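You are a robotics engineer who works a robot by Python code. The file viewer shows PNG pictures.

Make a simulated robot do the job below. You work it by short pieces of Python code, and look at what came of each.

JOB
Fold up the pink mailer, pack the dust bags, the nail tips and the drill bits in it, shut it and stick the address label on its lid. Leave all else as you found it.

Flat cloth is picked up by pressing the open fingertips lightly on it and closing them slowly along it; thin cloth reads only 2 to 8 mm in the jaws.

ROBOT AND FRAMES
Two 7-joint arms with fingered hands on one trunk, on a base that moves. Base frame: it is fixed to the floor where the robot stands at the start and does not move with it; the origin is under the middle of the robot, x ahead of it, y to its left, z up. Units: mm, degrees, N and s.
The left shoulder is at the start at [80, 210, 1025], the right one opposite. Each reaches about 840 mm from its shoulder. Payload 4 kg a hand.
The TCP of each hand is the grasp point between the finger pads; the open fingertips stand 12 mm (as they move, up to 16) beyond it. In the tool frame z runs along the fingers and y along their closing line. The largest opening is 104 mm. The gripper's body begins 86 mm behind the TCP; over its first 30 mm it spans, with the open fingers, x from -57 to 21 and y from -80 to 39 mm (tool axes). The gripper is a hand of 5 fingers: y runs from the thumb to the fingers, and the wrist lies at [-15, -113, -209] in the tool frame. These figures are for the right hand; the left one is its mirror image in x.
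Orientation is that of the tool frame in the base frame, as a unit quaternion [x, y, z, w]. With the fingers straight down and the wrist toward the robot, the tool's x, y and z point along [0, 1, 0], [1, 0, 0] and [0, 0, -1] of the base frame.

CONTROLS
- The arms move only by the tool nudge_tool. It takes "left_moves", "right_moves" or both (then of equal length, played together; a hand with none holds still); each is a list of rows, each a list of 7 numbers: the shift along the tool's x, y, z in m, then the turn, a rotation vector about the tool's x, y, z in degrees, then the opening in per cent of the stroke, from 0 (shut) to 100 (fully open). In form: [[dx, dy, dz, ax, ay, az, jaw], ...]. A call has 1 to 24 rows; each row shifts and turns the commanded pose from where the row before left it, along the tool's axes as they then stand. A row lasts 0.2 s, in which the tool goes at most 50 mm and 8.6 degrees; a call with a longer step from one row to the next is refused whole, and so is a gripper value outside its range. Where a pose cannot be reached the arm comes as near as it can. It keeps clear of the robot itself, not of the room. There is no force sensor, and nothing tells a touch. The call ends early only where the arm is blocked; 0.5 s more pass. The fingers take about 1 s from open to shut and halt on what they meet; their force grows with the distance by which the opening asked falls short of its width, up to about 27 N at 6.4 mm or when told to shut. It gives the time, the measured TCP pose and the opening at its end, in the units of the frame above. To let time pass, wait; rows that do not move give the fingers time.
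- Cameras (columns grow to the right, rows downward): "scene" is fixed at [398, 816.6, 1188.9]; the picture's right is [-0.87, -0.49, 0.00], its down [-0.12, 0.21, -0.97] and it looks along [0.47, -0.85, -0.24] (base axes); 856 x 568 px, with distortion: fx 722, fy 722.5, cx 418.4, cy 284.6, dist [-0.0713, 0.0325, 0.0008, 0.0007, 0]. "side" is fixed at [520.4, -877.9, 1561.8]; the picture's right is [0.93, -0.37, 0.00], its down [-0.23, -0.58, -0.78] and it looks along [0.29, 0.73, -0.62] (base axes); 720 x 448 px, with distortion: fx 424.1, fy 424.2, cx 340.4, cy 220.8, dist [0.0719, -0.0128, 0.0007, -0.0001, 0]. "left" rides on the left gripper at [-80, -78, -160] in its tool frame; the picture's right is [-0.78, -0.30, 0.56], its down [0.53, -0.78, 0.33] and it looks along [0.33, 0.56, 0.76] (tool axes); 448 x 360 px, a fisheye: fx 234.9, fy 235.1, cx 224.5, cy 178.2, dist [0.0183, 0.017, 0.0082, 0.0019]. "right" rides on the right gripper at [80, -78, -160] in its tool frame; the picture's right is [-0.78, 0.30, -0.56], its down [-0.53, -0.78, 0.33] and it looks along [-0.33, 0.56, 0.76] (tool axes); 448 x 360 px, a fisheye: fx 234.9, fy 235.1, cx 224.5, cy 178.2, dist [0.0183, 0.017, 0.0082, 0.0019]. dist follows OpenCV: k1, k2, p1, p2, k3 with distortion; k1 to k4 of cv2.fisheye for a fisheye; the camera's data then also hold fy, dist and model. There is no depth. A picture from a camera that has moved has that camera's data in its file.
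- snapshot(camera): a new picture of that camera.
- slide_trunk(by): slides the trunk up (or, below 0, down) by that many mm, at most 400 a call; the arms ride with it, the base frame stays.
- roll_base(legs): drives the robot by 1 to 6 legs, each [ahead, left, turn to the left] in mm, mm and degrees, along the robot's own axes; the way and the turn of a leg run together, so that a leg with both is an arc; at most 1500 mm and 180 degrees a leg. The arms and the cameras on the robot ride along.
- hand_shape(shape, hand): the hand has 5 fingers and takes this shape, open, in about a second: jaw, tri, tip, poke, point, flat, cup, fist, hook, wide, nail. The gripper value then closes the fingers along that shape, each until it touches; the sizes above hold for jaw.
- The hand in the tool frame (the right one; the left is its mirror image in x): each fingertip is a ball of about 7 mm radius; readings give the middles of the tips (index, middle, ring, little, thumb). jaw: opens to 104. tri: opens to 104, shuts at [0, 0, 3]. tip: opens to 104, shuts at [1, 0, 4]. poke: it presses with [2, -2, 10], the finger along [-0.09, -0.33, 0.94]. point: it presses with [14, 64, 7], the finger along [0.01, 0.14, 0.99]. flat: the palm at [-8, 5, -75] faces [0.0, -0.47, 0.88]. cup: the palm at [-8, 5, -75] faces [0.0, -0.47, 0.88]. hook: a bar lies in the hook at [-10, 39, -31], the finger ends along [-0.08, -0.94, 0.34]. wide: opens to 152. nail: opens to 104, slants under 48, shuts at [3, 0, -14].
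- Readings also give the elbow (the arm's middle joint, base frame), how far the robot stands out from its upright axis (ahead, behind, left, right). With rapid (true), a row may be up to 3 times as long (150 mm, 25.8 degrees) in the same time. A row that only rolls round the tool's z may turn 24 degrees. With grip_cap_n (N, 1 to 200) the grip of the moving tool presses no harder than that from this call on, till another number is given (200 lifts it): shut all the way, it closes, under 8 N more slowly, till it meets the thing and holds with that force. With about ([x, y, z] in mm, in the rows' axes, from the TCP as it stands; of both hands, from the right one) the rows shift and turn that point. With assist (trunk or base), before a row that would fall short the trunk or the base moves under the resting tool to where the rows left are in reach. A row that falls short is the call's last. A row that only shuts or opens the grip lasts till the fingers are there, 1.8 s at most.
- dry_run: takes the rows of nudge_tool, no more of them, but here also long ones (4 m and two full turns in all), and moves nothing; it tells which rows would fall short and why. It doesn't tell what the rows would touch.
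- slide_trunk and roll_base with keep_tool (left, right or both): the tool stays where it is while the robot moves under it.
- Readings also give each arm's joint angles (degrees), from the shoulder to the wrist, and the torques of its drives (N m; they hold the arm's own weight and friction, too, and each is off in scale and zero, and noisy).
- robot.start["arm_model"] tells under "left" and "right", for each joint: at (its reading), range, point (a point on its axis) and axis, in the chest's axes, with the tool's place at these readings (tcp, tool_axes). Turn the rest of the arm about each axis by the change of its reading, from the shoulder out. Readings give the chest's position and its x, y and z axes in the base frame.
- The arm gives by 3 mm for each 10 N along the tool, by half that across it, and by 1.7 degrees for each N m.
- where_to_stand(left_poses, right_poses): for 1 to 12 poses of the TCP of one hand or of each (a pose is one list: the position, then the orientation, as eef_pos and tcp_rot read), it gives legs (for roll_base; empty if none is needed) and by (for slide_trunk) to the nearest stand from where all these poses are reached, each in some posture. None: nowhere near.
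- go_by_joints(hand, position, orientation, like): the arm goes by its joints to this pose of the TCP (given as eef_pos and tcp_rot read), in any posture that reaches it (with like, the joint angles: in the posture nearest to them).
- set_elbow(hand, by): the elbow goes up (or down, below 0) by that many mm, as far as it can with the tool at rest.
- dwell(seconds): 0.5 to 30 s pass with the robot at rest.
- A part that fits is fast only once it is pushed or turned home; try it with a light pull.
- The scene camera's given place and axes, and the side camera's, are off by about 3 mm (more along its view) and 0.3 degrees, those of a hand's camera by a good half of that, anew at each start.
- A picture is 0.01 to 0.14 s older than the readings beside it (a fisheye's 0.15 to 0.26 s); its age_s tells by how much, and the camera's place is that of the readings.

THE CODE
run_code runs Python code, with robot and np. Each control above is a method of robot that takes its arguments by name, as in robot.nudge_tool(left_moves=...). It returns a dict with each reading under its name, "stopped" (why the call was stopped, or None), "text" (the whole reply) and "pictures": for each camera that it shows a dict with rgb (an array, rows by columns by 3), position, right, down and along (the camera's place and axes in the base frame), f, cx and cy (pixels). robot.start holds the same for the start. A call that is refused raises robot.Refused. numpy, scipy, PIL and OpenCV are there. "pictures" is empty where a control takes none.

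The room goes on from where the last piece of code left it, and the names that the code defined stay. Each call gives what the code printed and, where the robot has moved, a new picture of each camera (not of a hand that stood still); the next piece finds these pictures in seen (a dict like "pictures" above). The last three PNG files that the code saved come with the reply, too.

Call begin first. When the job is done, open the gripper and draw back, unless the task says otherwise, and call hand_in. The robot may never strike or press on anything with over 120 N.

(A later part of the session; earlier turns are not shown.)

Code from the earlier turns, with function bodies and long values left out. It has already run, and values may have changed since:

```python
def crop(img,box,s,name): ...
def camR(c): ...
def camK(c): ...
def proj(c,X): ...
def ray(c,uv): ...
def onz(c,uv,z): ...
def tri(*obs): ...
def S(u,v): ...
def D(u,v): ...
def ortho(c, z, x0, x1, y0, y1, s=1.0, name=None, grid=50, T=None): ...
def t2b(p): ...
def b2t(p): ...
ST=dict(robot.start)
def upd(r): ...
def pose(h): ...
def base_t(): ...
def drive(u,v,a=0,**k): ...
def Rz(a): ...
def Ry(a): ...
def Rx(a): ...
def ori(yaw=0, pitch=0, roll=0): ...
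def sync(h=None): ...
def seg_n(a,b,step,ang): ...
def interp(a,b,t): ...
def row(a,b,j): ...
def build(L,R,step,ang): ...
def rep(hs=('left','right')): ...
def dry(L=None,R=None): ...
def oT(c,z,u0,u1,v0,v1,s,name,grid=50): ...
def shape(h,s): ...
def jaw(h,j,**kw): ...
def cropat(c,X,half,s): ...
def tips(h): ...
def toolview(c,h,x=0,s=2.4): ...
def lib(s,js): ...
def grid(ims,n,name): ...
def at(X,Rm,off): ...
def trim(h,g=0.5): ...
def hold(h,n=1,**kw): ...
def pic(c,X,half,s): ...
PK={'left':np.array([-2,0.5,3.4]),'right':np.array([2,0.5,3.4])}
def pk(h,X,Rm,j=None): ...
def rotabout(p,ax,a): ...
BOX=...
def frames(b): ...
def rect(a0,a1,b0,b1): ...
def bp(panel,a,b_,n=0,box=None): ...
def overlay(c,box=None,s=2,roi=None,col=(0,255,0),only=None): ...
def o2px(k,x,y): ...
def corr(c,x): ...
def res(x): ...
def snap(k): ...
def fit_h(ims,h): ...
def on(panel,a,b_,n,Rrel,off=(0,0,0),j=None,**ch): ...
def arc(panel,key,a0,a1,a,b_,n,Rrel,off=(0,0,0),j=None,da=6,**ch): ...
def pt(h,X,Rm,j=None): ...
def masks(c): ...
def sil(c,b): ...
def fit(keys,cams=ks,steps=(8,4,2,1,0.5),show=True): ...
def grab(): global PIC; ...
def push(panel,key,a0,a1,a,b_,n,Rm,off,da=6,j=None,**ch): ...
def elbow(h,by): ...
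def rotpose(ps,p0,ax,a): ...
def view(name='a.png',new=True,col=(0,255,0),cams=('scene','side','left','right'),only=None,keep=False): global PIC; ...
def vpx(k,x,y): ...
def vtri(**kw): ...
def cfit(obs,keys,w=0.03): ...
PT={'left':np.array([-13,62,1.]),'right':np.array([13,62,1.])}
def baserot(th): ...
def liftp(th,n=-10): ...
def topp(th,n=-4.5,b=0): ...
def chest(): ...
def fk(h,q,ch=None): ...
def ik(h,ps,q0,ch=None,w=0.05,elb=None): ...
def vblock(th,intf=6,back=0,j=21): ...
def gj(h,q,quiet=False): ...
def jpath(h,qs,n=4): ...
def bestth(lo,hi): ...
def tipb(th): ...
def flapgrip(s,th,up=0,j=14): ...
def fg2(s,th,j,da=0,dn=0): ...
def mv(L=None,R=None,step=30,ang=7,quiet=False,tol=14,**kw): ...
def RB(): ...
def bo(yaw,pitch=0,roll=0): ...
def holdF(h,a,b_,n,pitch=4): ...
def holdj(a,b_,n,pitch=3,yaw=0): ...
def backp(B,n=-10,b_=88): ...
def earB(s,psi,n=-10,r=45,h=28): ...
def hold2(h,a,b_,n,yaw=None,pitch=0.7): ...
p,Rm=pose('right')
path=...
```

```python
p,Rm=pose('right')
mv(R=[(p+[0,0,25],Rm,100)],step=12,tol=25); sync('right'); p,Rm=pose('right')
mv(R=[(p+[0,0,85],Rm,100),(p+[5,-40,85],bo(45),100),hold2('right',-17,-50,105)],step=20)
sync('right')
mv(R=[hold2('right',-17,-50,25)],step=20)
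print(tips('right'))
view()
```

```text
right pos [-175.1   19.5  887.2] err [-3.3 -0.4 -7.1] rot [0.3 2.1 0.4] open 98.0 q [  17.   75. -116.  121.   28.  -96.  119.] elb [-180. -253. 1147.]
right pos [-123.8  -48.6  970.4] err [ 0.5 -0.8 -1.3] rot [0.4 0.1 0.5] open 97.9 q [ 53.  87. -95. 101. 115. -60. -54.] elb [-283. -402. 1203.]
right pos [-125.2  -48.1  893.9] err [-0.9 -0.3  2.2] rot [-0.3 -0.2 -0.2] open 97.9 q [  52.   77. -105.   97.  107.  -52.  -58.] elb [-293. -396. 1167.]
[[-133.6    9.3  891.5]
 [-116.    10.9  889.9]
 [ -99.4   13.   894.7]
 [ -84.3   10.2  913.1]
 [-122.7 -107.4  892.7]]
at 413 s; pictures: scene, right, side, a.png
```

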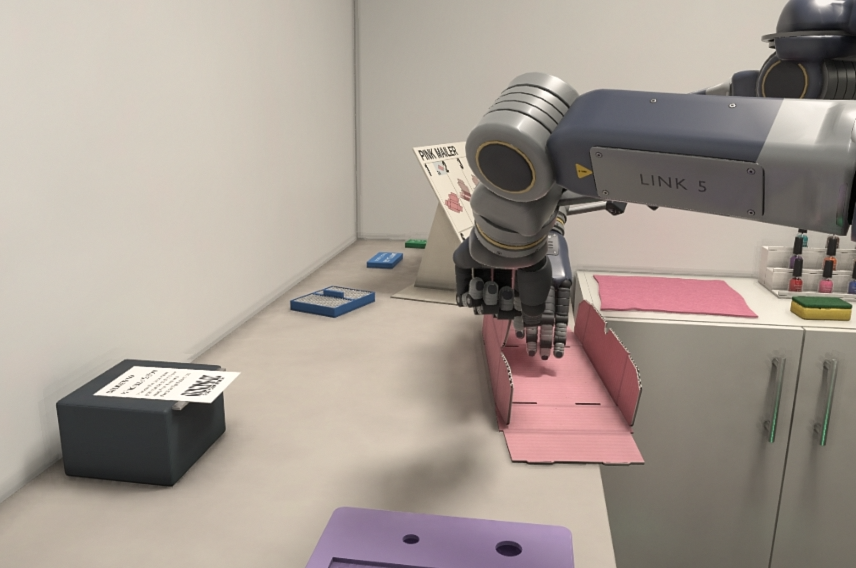

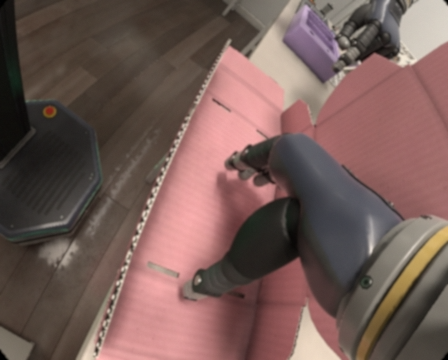

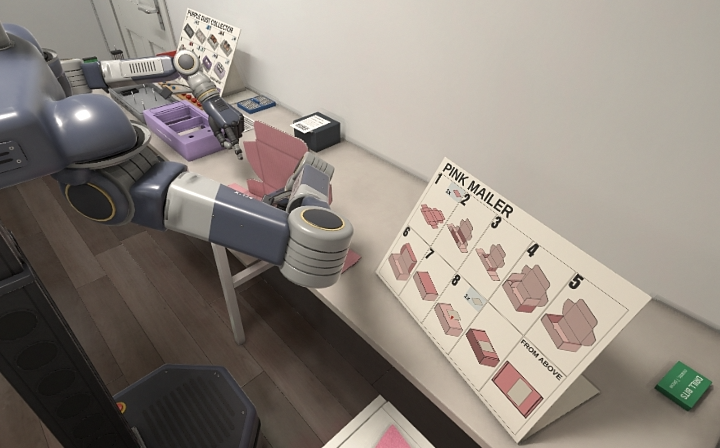

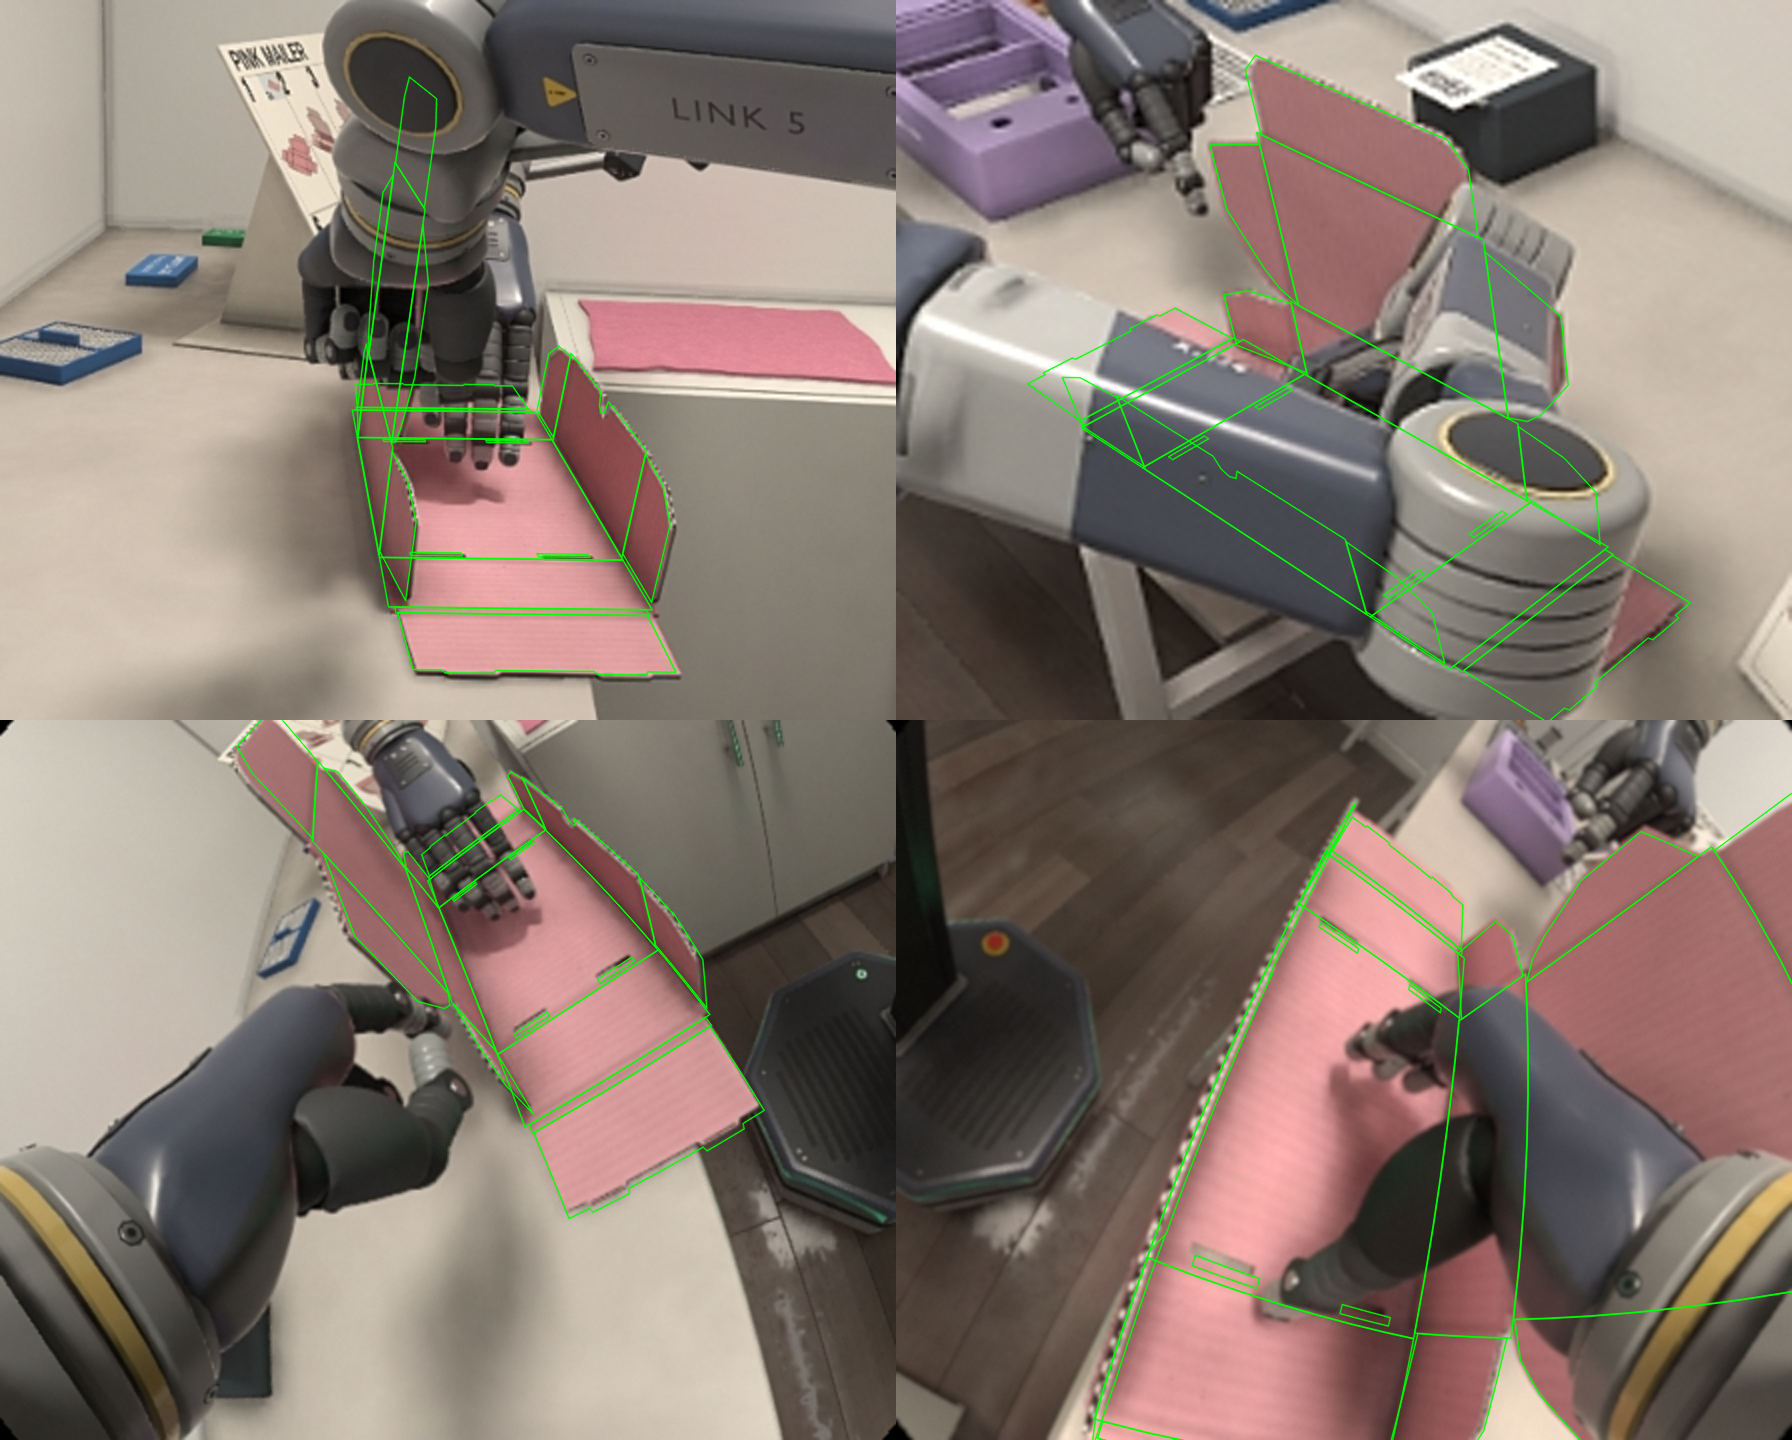

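```python
mv(R=[hold2('right',-12,-36,16,pitch=0),hold2('right',-12,-36,-4,pitch=-2.5)],step=8,tol=20)
print(tips('right'))
Rl=bo(-25,10)
path=[pt('left',bp('base',20,190,150),Rl),pt('left',bp('base',20,80,150),Rl)]
dry(L=path+[pt('left',bp('base',115,80,140),Rl)])
```

```text
right pos [-118.2  -31.2  873.6] err [ 2.9  1.9 10.9] rot [ 1.9 -0.6 -0.3] open 95.3 q [  48.   76. -107.   94.  104.  -49.  -56.] elb [-269. -380. 1162.]
[[-126.5   26.2  870.1]
 [-110.4   26.4  870.9]
 [ -92.4   29.9  873.6]
 [ -77.4   27.4  892.1]
 [-115.9  -90.4  873.4]]
every row is in reach
left fingertips at the last pose, as now bent (base frame): [[743.0, 103.0, 1004.0], [663.0, 123.0, 1048.0], [659.0, 138.0, 1054.0], [659.0, 150.0, 1058.0], [707.0, 97.0, 1025.0]]
at 415 s; pictures: scene, right, side
```

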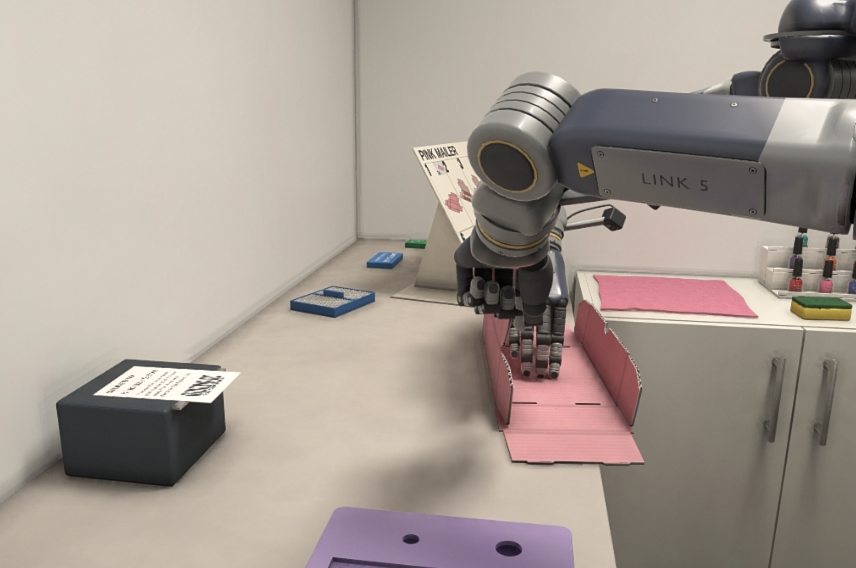

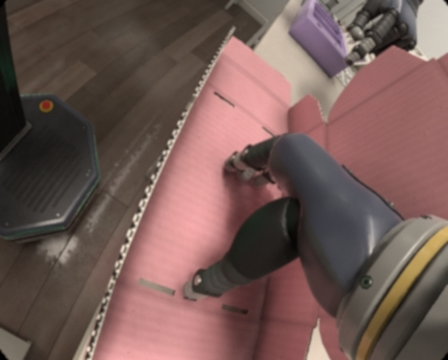

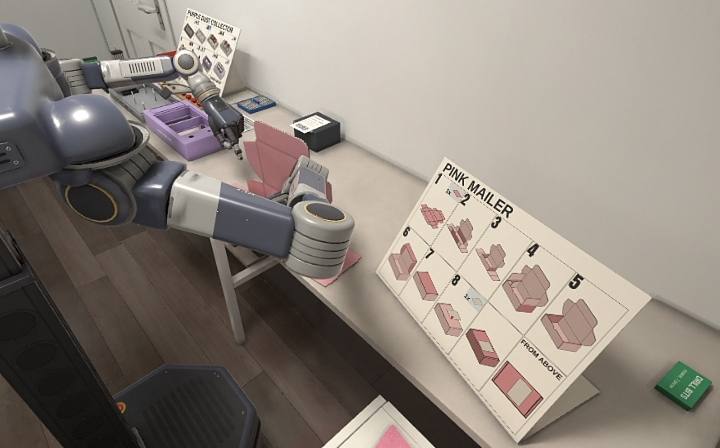

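```python
mv(L=path,step=25)
mv(L=[pt('left',bp('base',55,80,148),Rl),pt('left',bp('base',118,80,140),Rl)],step=12)
mv(L=[pt('left',bp('base',50,80,148),Rl)],step=10)
mv(L=[pt('left',bp('base',30,190,148),bo(-10,-5))],step=25)
grab(); fit(['B','LID','BL','BR'],steps=(2,1)); view(new=False)
print(ST['left_fingertips'])
```

```text
left pos [-156.6  116.9 1003.4] err [ 2.   0.1 -0.5] rot [-0.1  0.1 -0. ] open 0.2 q [ 40.  65. -92. 136.  26. -91.  68.] elb [-260.  462. 1094.]
left pos [-61.8 129.5 993.3] err [-0.4  0.1 -0.6] rot [-0.2  0.   0.2] open 0.2 q [ 43.  67. -88. 119.  32. -75.  57.] elb [-265.  472. 1109.]
left pos [-127.3  119.3 1000.4] err [ 1.6 -1.4 -1.5] rot [-0.2  0.   0.2] open 0.2 q [ 42.  66. -90. 131.  28. -86.  65.] elb [-266.  469. 1103.]
left pos [-170.   209.9 1017.6] err [-0.7 -2.2 -0.5] rot [0.1 0.1 0.1] open 0.2 q [  53.   71.  -78.  135.   53. -102.   67.] elb [-296.  507. 1122.]
{'B': 77.0, 'LID': 1.0, 'BL': 10.0, 'BR': 5.0}
[[-14.2, 62.9, -0.7], [10.7, -6.8, -57.4], [24.8, -10.1, -63.7], [38.2, -8.5, -66.1], [-17.7, 31.1, -27.7]]
at 426 s; pictures: scene, left, side, a.png
```

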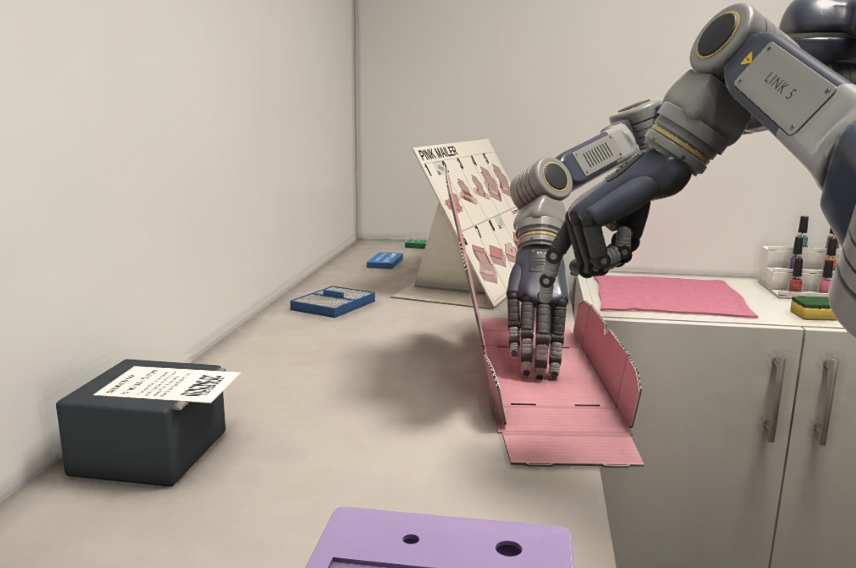

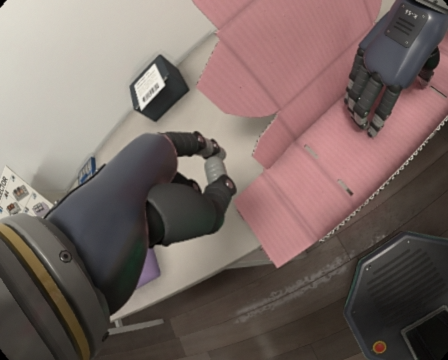

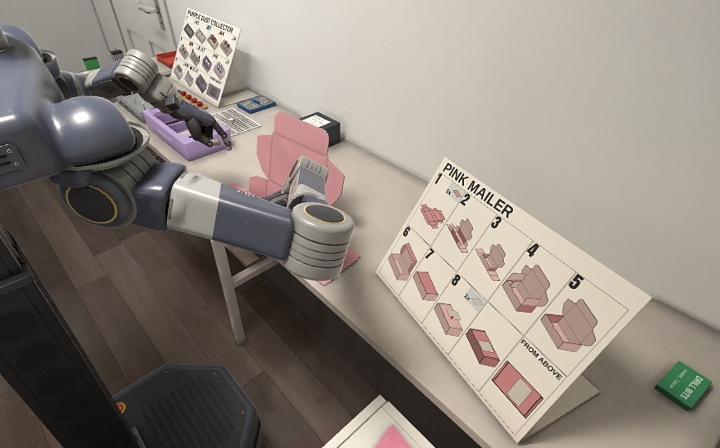

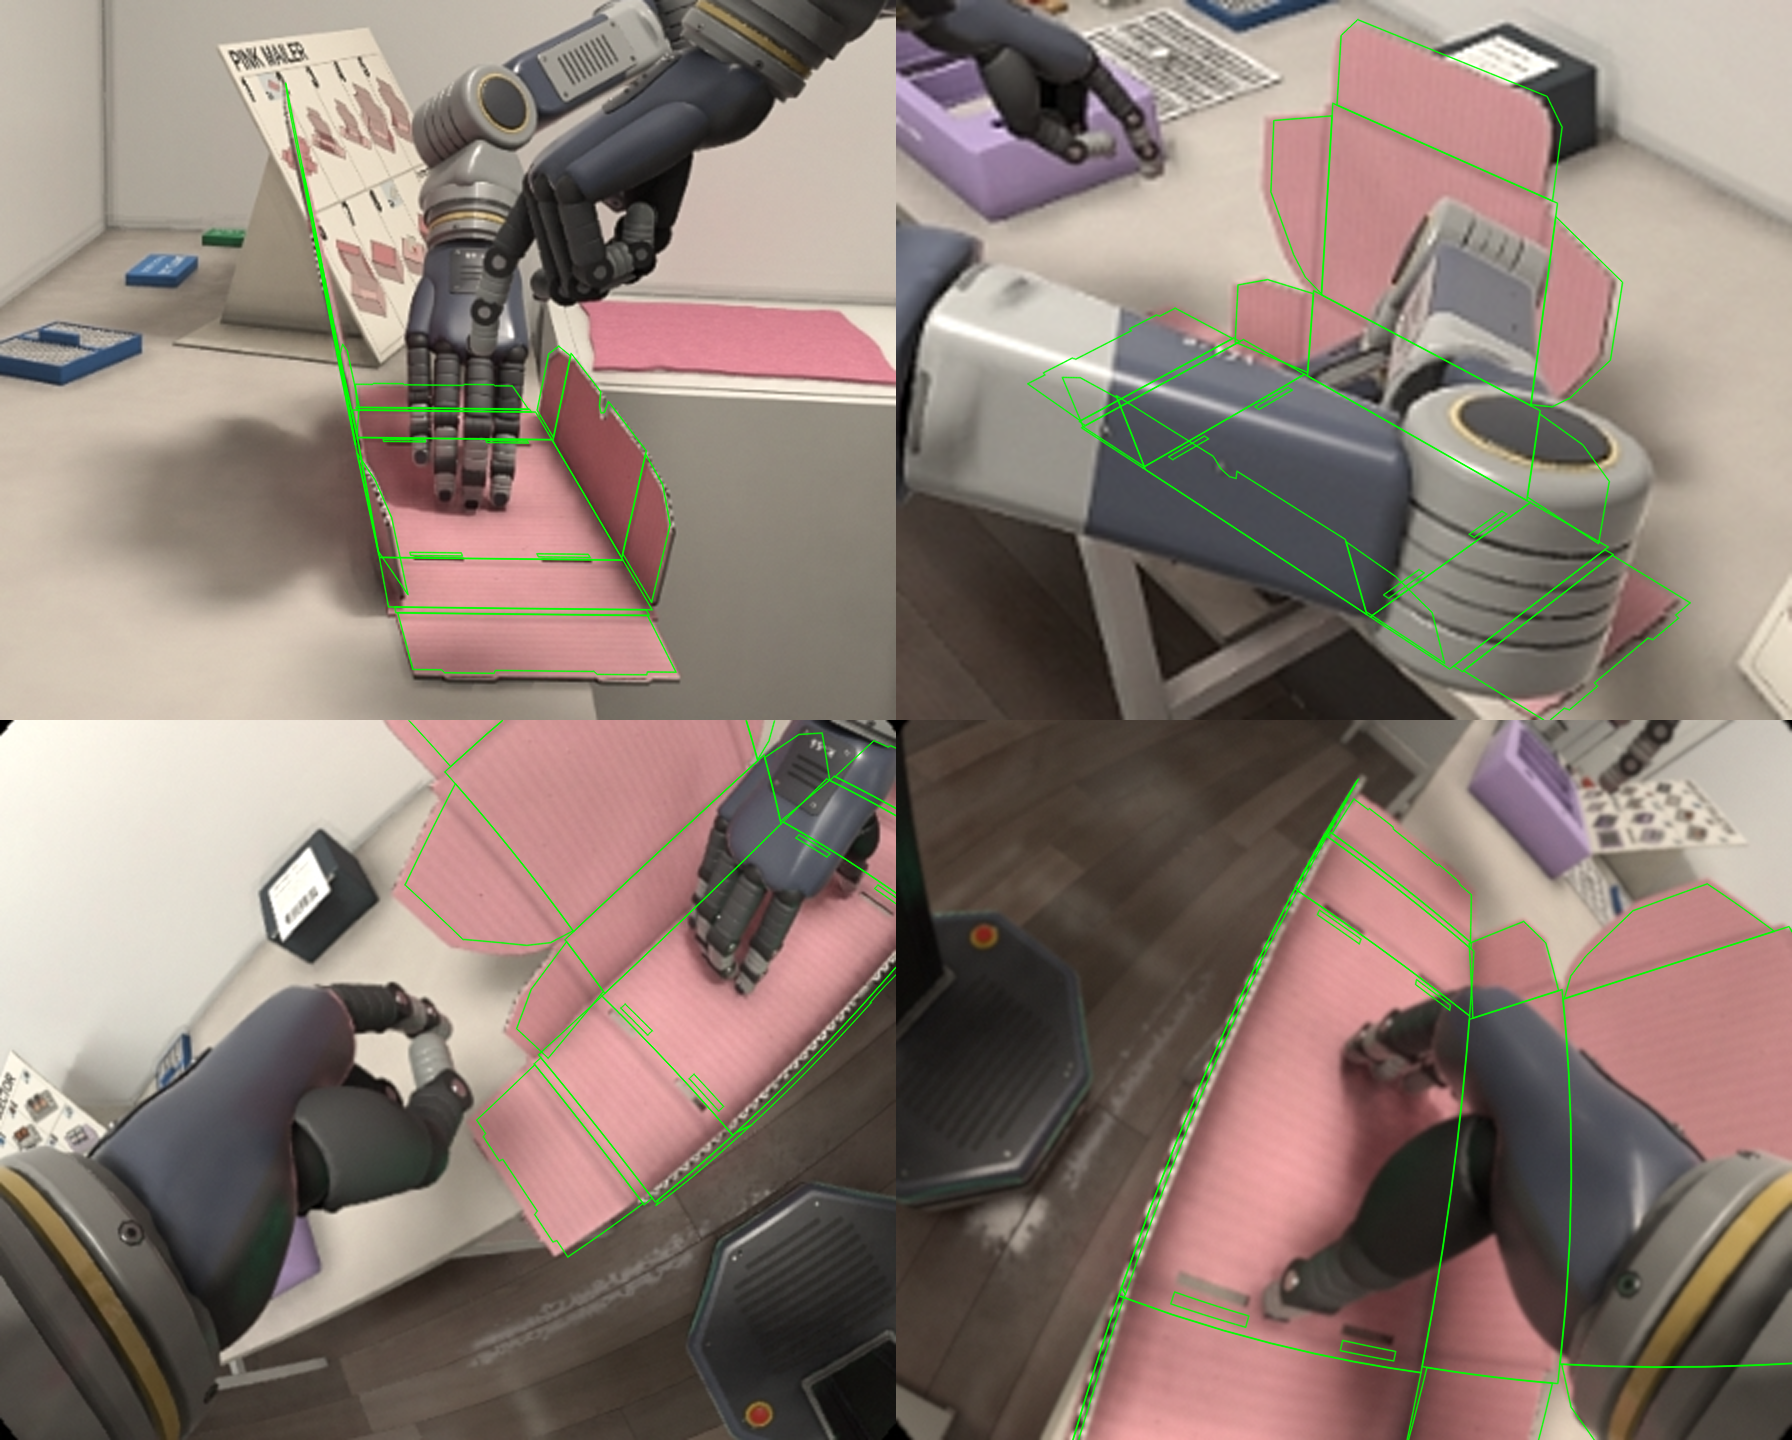

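```python
cfit([('scene','base',37,103,437,556),('scene','base',-37,103,566,557),('scene','IL',-68,246,680,677),('scene','IL',68,246,413,674),
      ('left','base',-37,103,690,1093),('right','base',-37,-103,1212,1289),('right','base',37,-103,1367,1334),('right','base',-37,103,1342,920),('right','base',37,103,1435,992)],['u','v','yaw'])
def earB(s,psi,Bv=90,n=-9,r=None,h=None):
    nm='BL' if s>0 else 'BR'; hd='left' if s>0 else 'right'
    t=np.clip((psi-25)/45,0,1)
    r=58-13*t if r is None else r; h=36+12*t if h is None else h
    return pt(hd,bp(nm,70.3+h,s*(106+r),n,dict(BOX,B=Bv,**{nm:psi})),bo(0,-12,-s*12*(1-t)))
a0=earB(1,8,77,n=-18,r=95,h=100); a1=earB(1,8,77,n=-18,r=95); a2=earB(1,8,77,n=-18)
p1=[earB(1,10,84),earB(1,12,90)]+[earB(1,x) for x in range(20,50,8)]
p2=[earB(1,x) for x in range(52,136,8)]
dry(L=[a0,a1,a2]+p1+p2)
mv(L=[a0,a1,a2],step=20)
view()
```

```text
{'u': -115.4, 'v': 10.4, 'yaw': 6.6} res [1.  1.6 1.8 6.3 4.7 0.6 1.2 0.2 1.7]
every row is in reach
left fingertips at the last pose, as now bent (base frame): [[665.0, 72.0, 912.0], [604.0, 68.0, 982.0], [595.0, 81.0, 989.0], [592.0, 92.0, 993.0], [644.0, 57.0, 945.0]]
left pos [-110.1  193.7  906. ] err [-1.1 -0.1 -1.4] rot [ 0.3  0.1 -0.2] open 0.2 q [ 59.  53. -92. 115.  40. -81.  61.] elb [-345.  487. 1045.]
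at 429 s; pictures: scene, left, side, a.png
```

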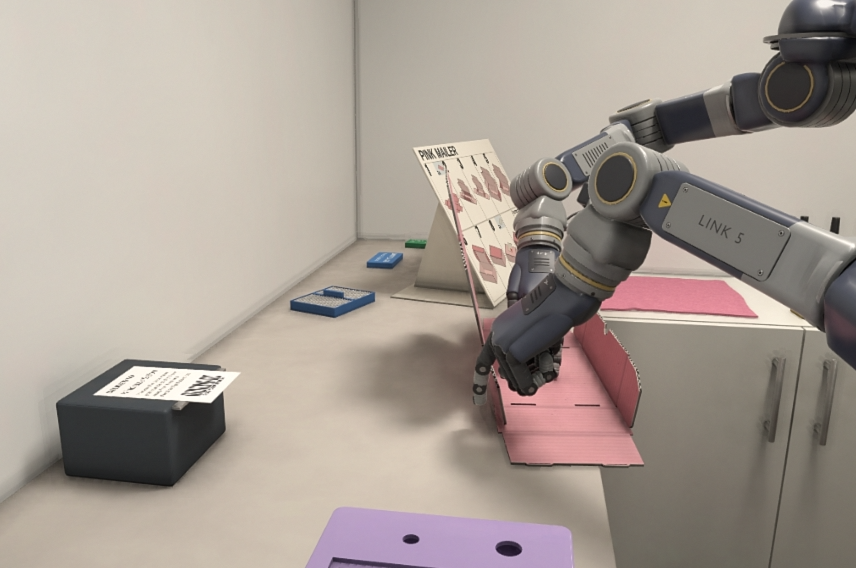

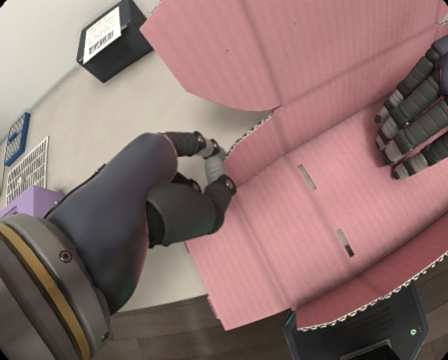

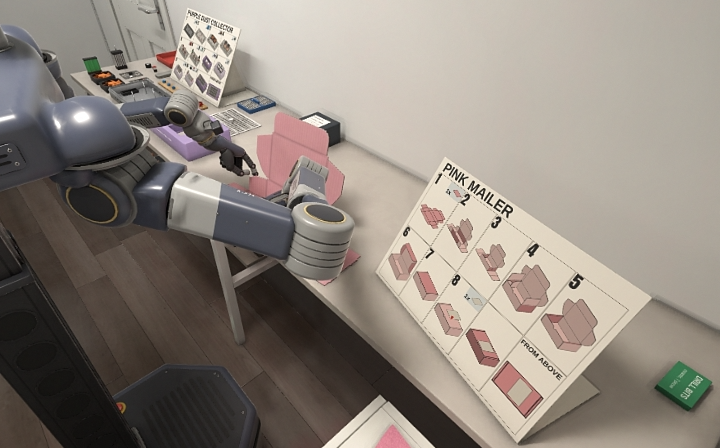

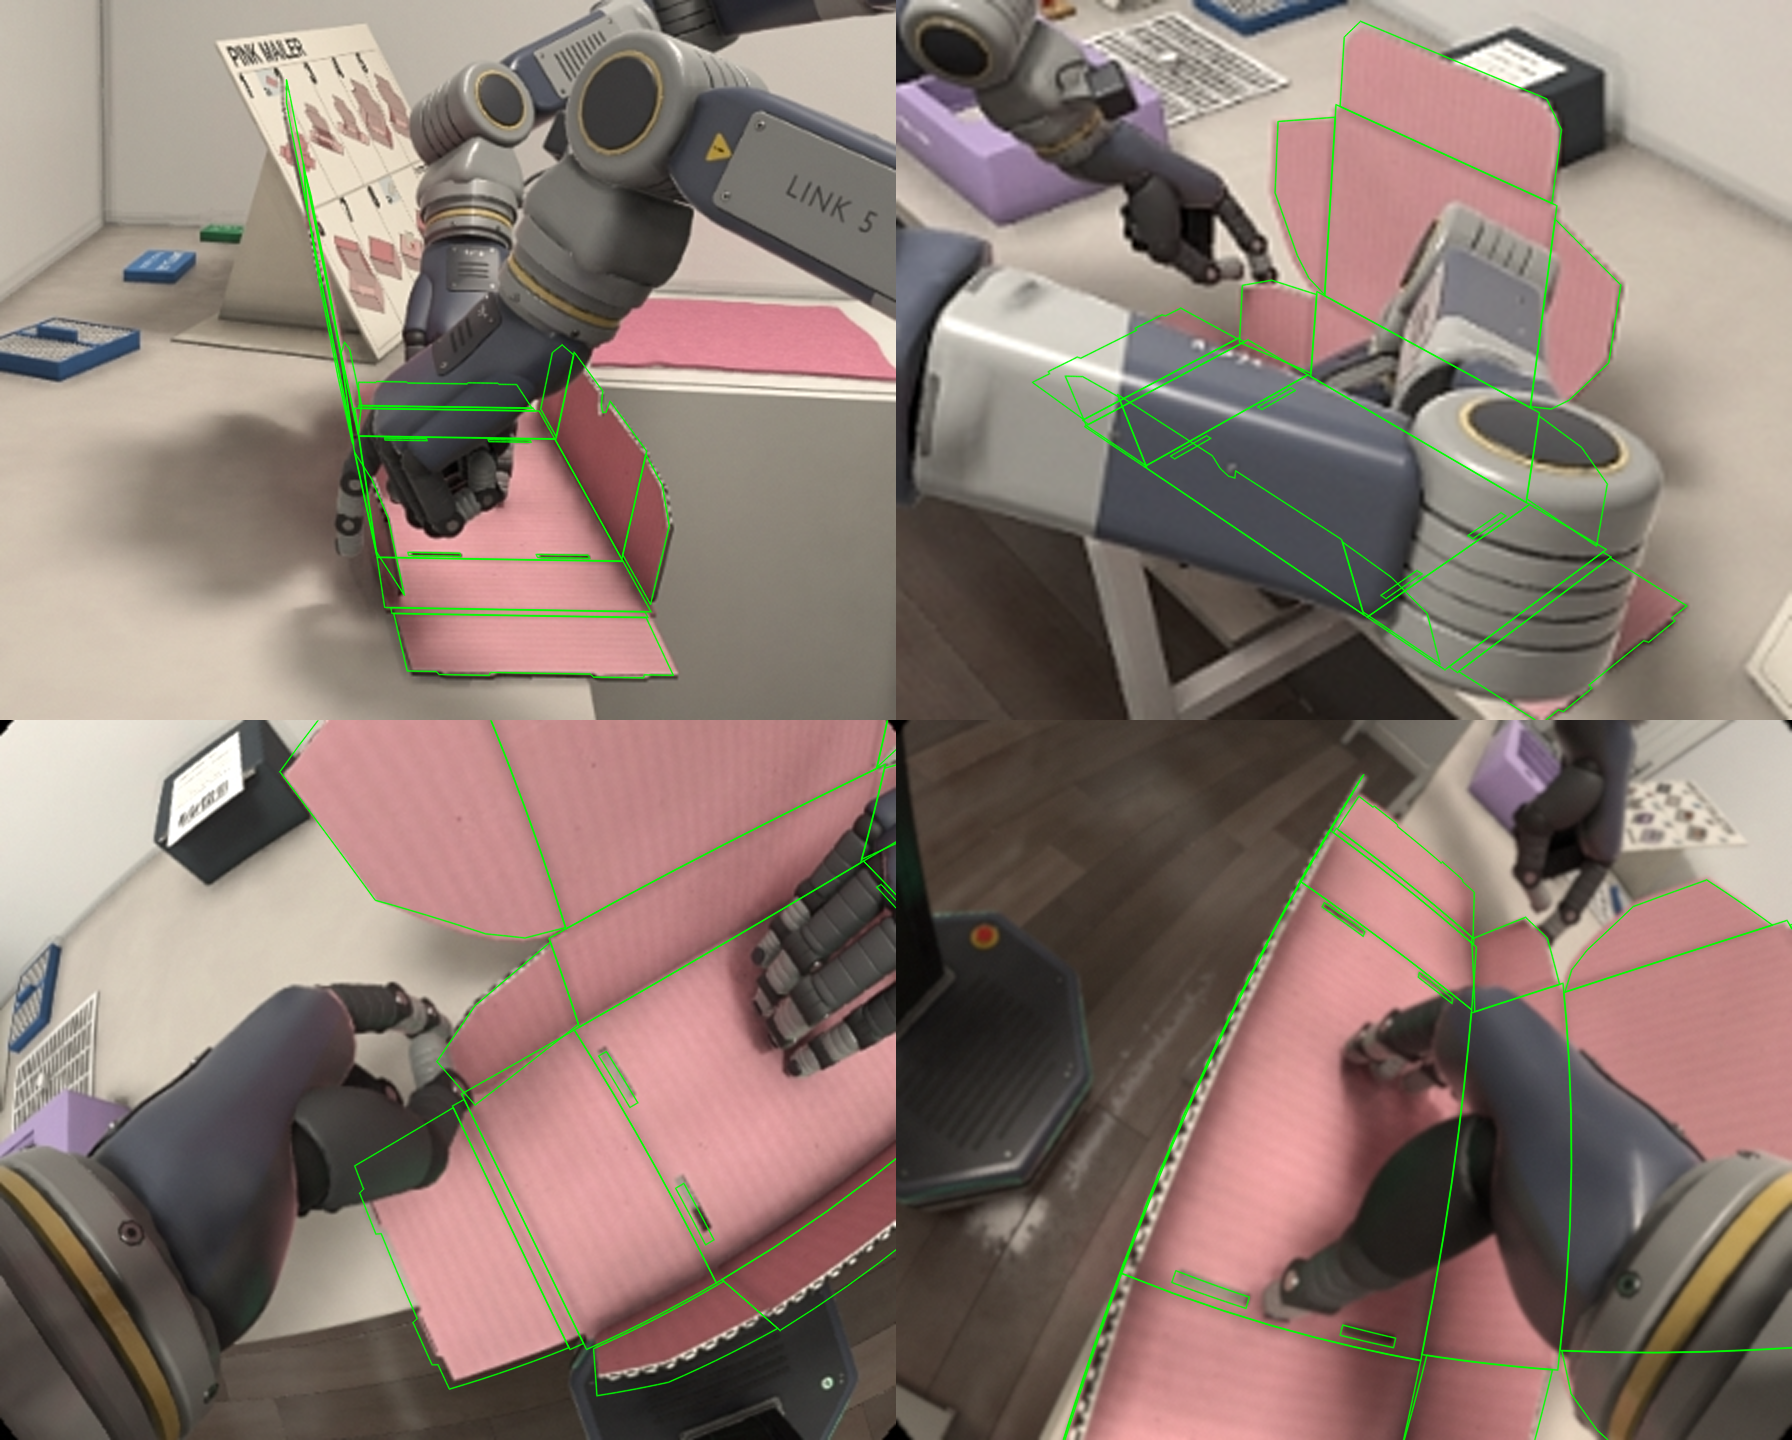

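```python
BOX['F']=85
mv(L=p1,step=10)
BOX.update(B=90,BL=44)
view()
```

```text
left pos [-154.7  173.3  916.5] err [-0.3  1.7 -0.5] rot [ 0.1 -0.3  0.3] open 95.7 q [ 53.  52. -94. 124.  33. -92.  71.] elb [-325.  471. 1044.]
at 431 s; pictures: scene, left, side, a.png
```

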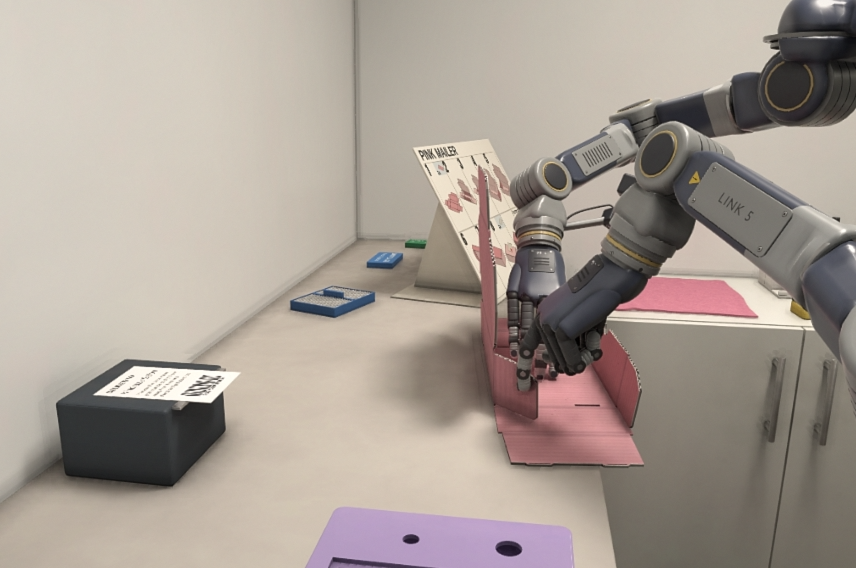

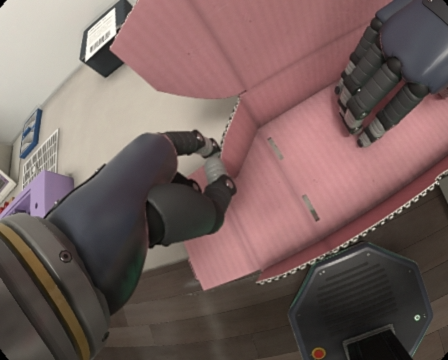

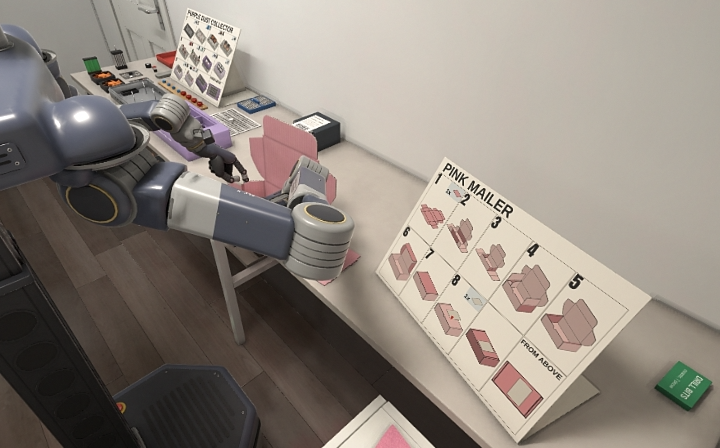

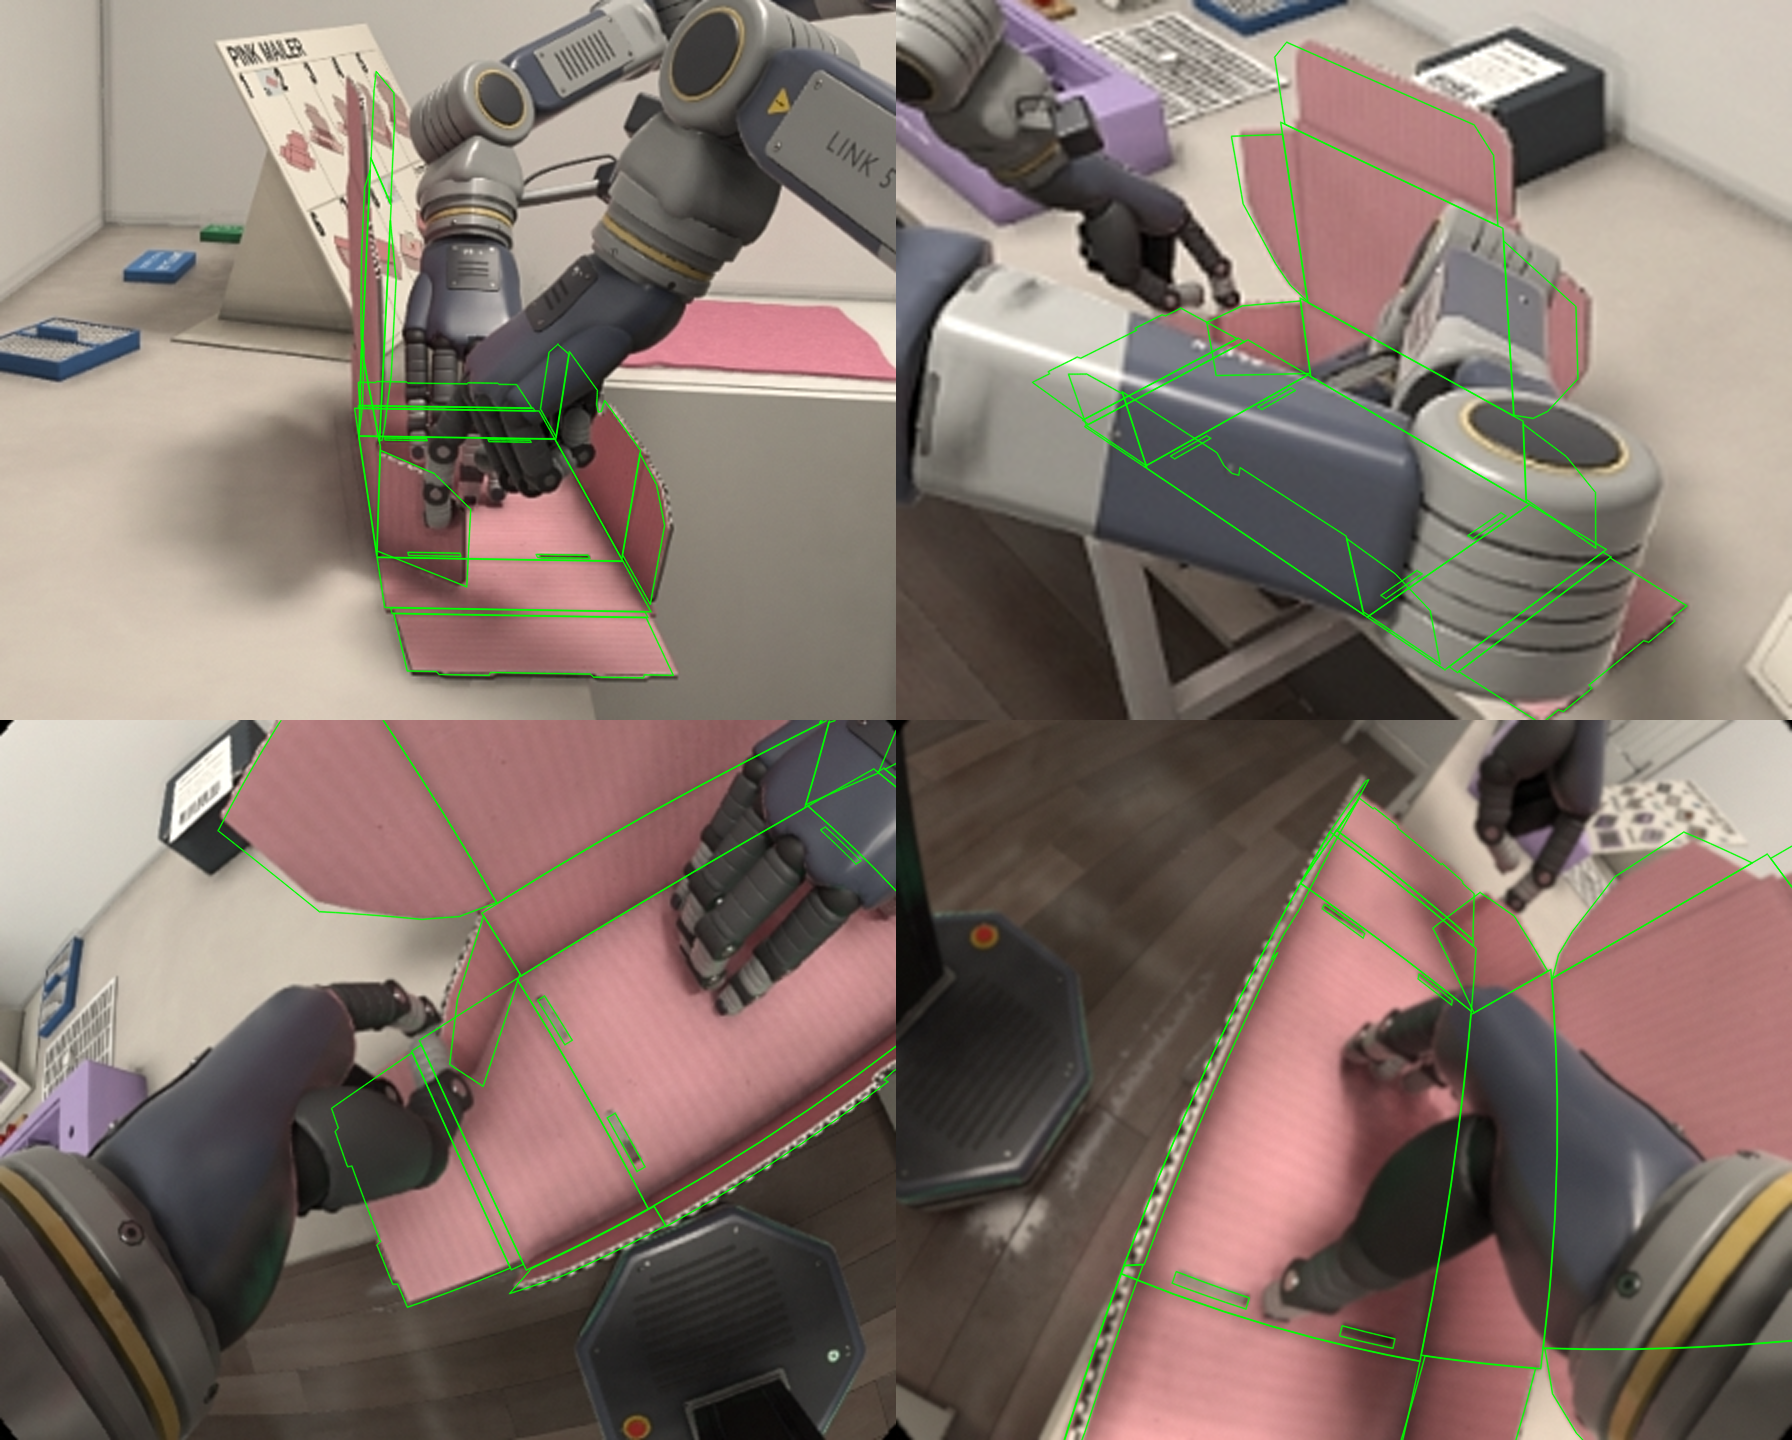

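```python
mv(L=[earB(1,x) for x in list(range(52,128,8))+[128]],step=10)
BOX.update(BL=128,LID=-3)
view(name='b.png')
mv(L=[earB(1,x) for x in range(120,64,-8)],step=10)
BOX.update(BL=90)
view()
```

```text
left pos [-158.6  103.9  924.1] err [-1.  -0.6 -1.5] rot [0.2 0.2 0.3] open 95.7 q [  26.   55.  -86.  116.   33. -106.   83.] elb [-241.  394. 1052.]
left pos [-161.7  147.8  923.6] err [-0.   0.3 -2. ] rot [0.1 0.2 0.2] open 0.0 q [  38.   55.  -90.  121.   33. -104.   78.] elb [-270.  434. 1052.]
at 437 s; pictures: scene, left, side, b.png, a.png
```

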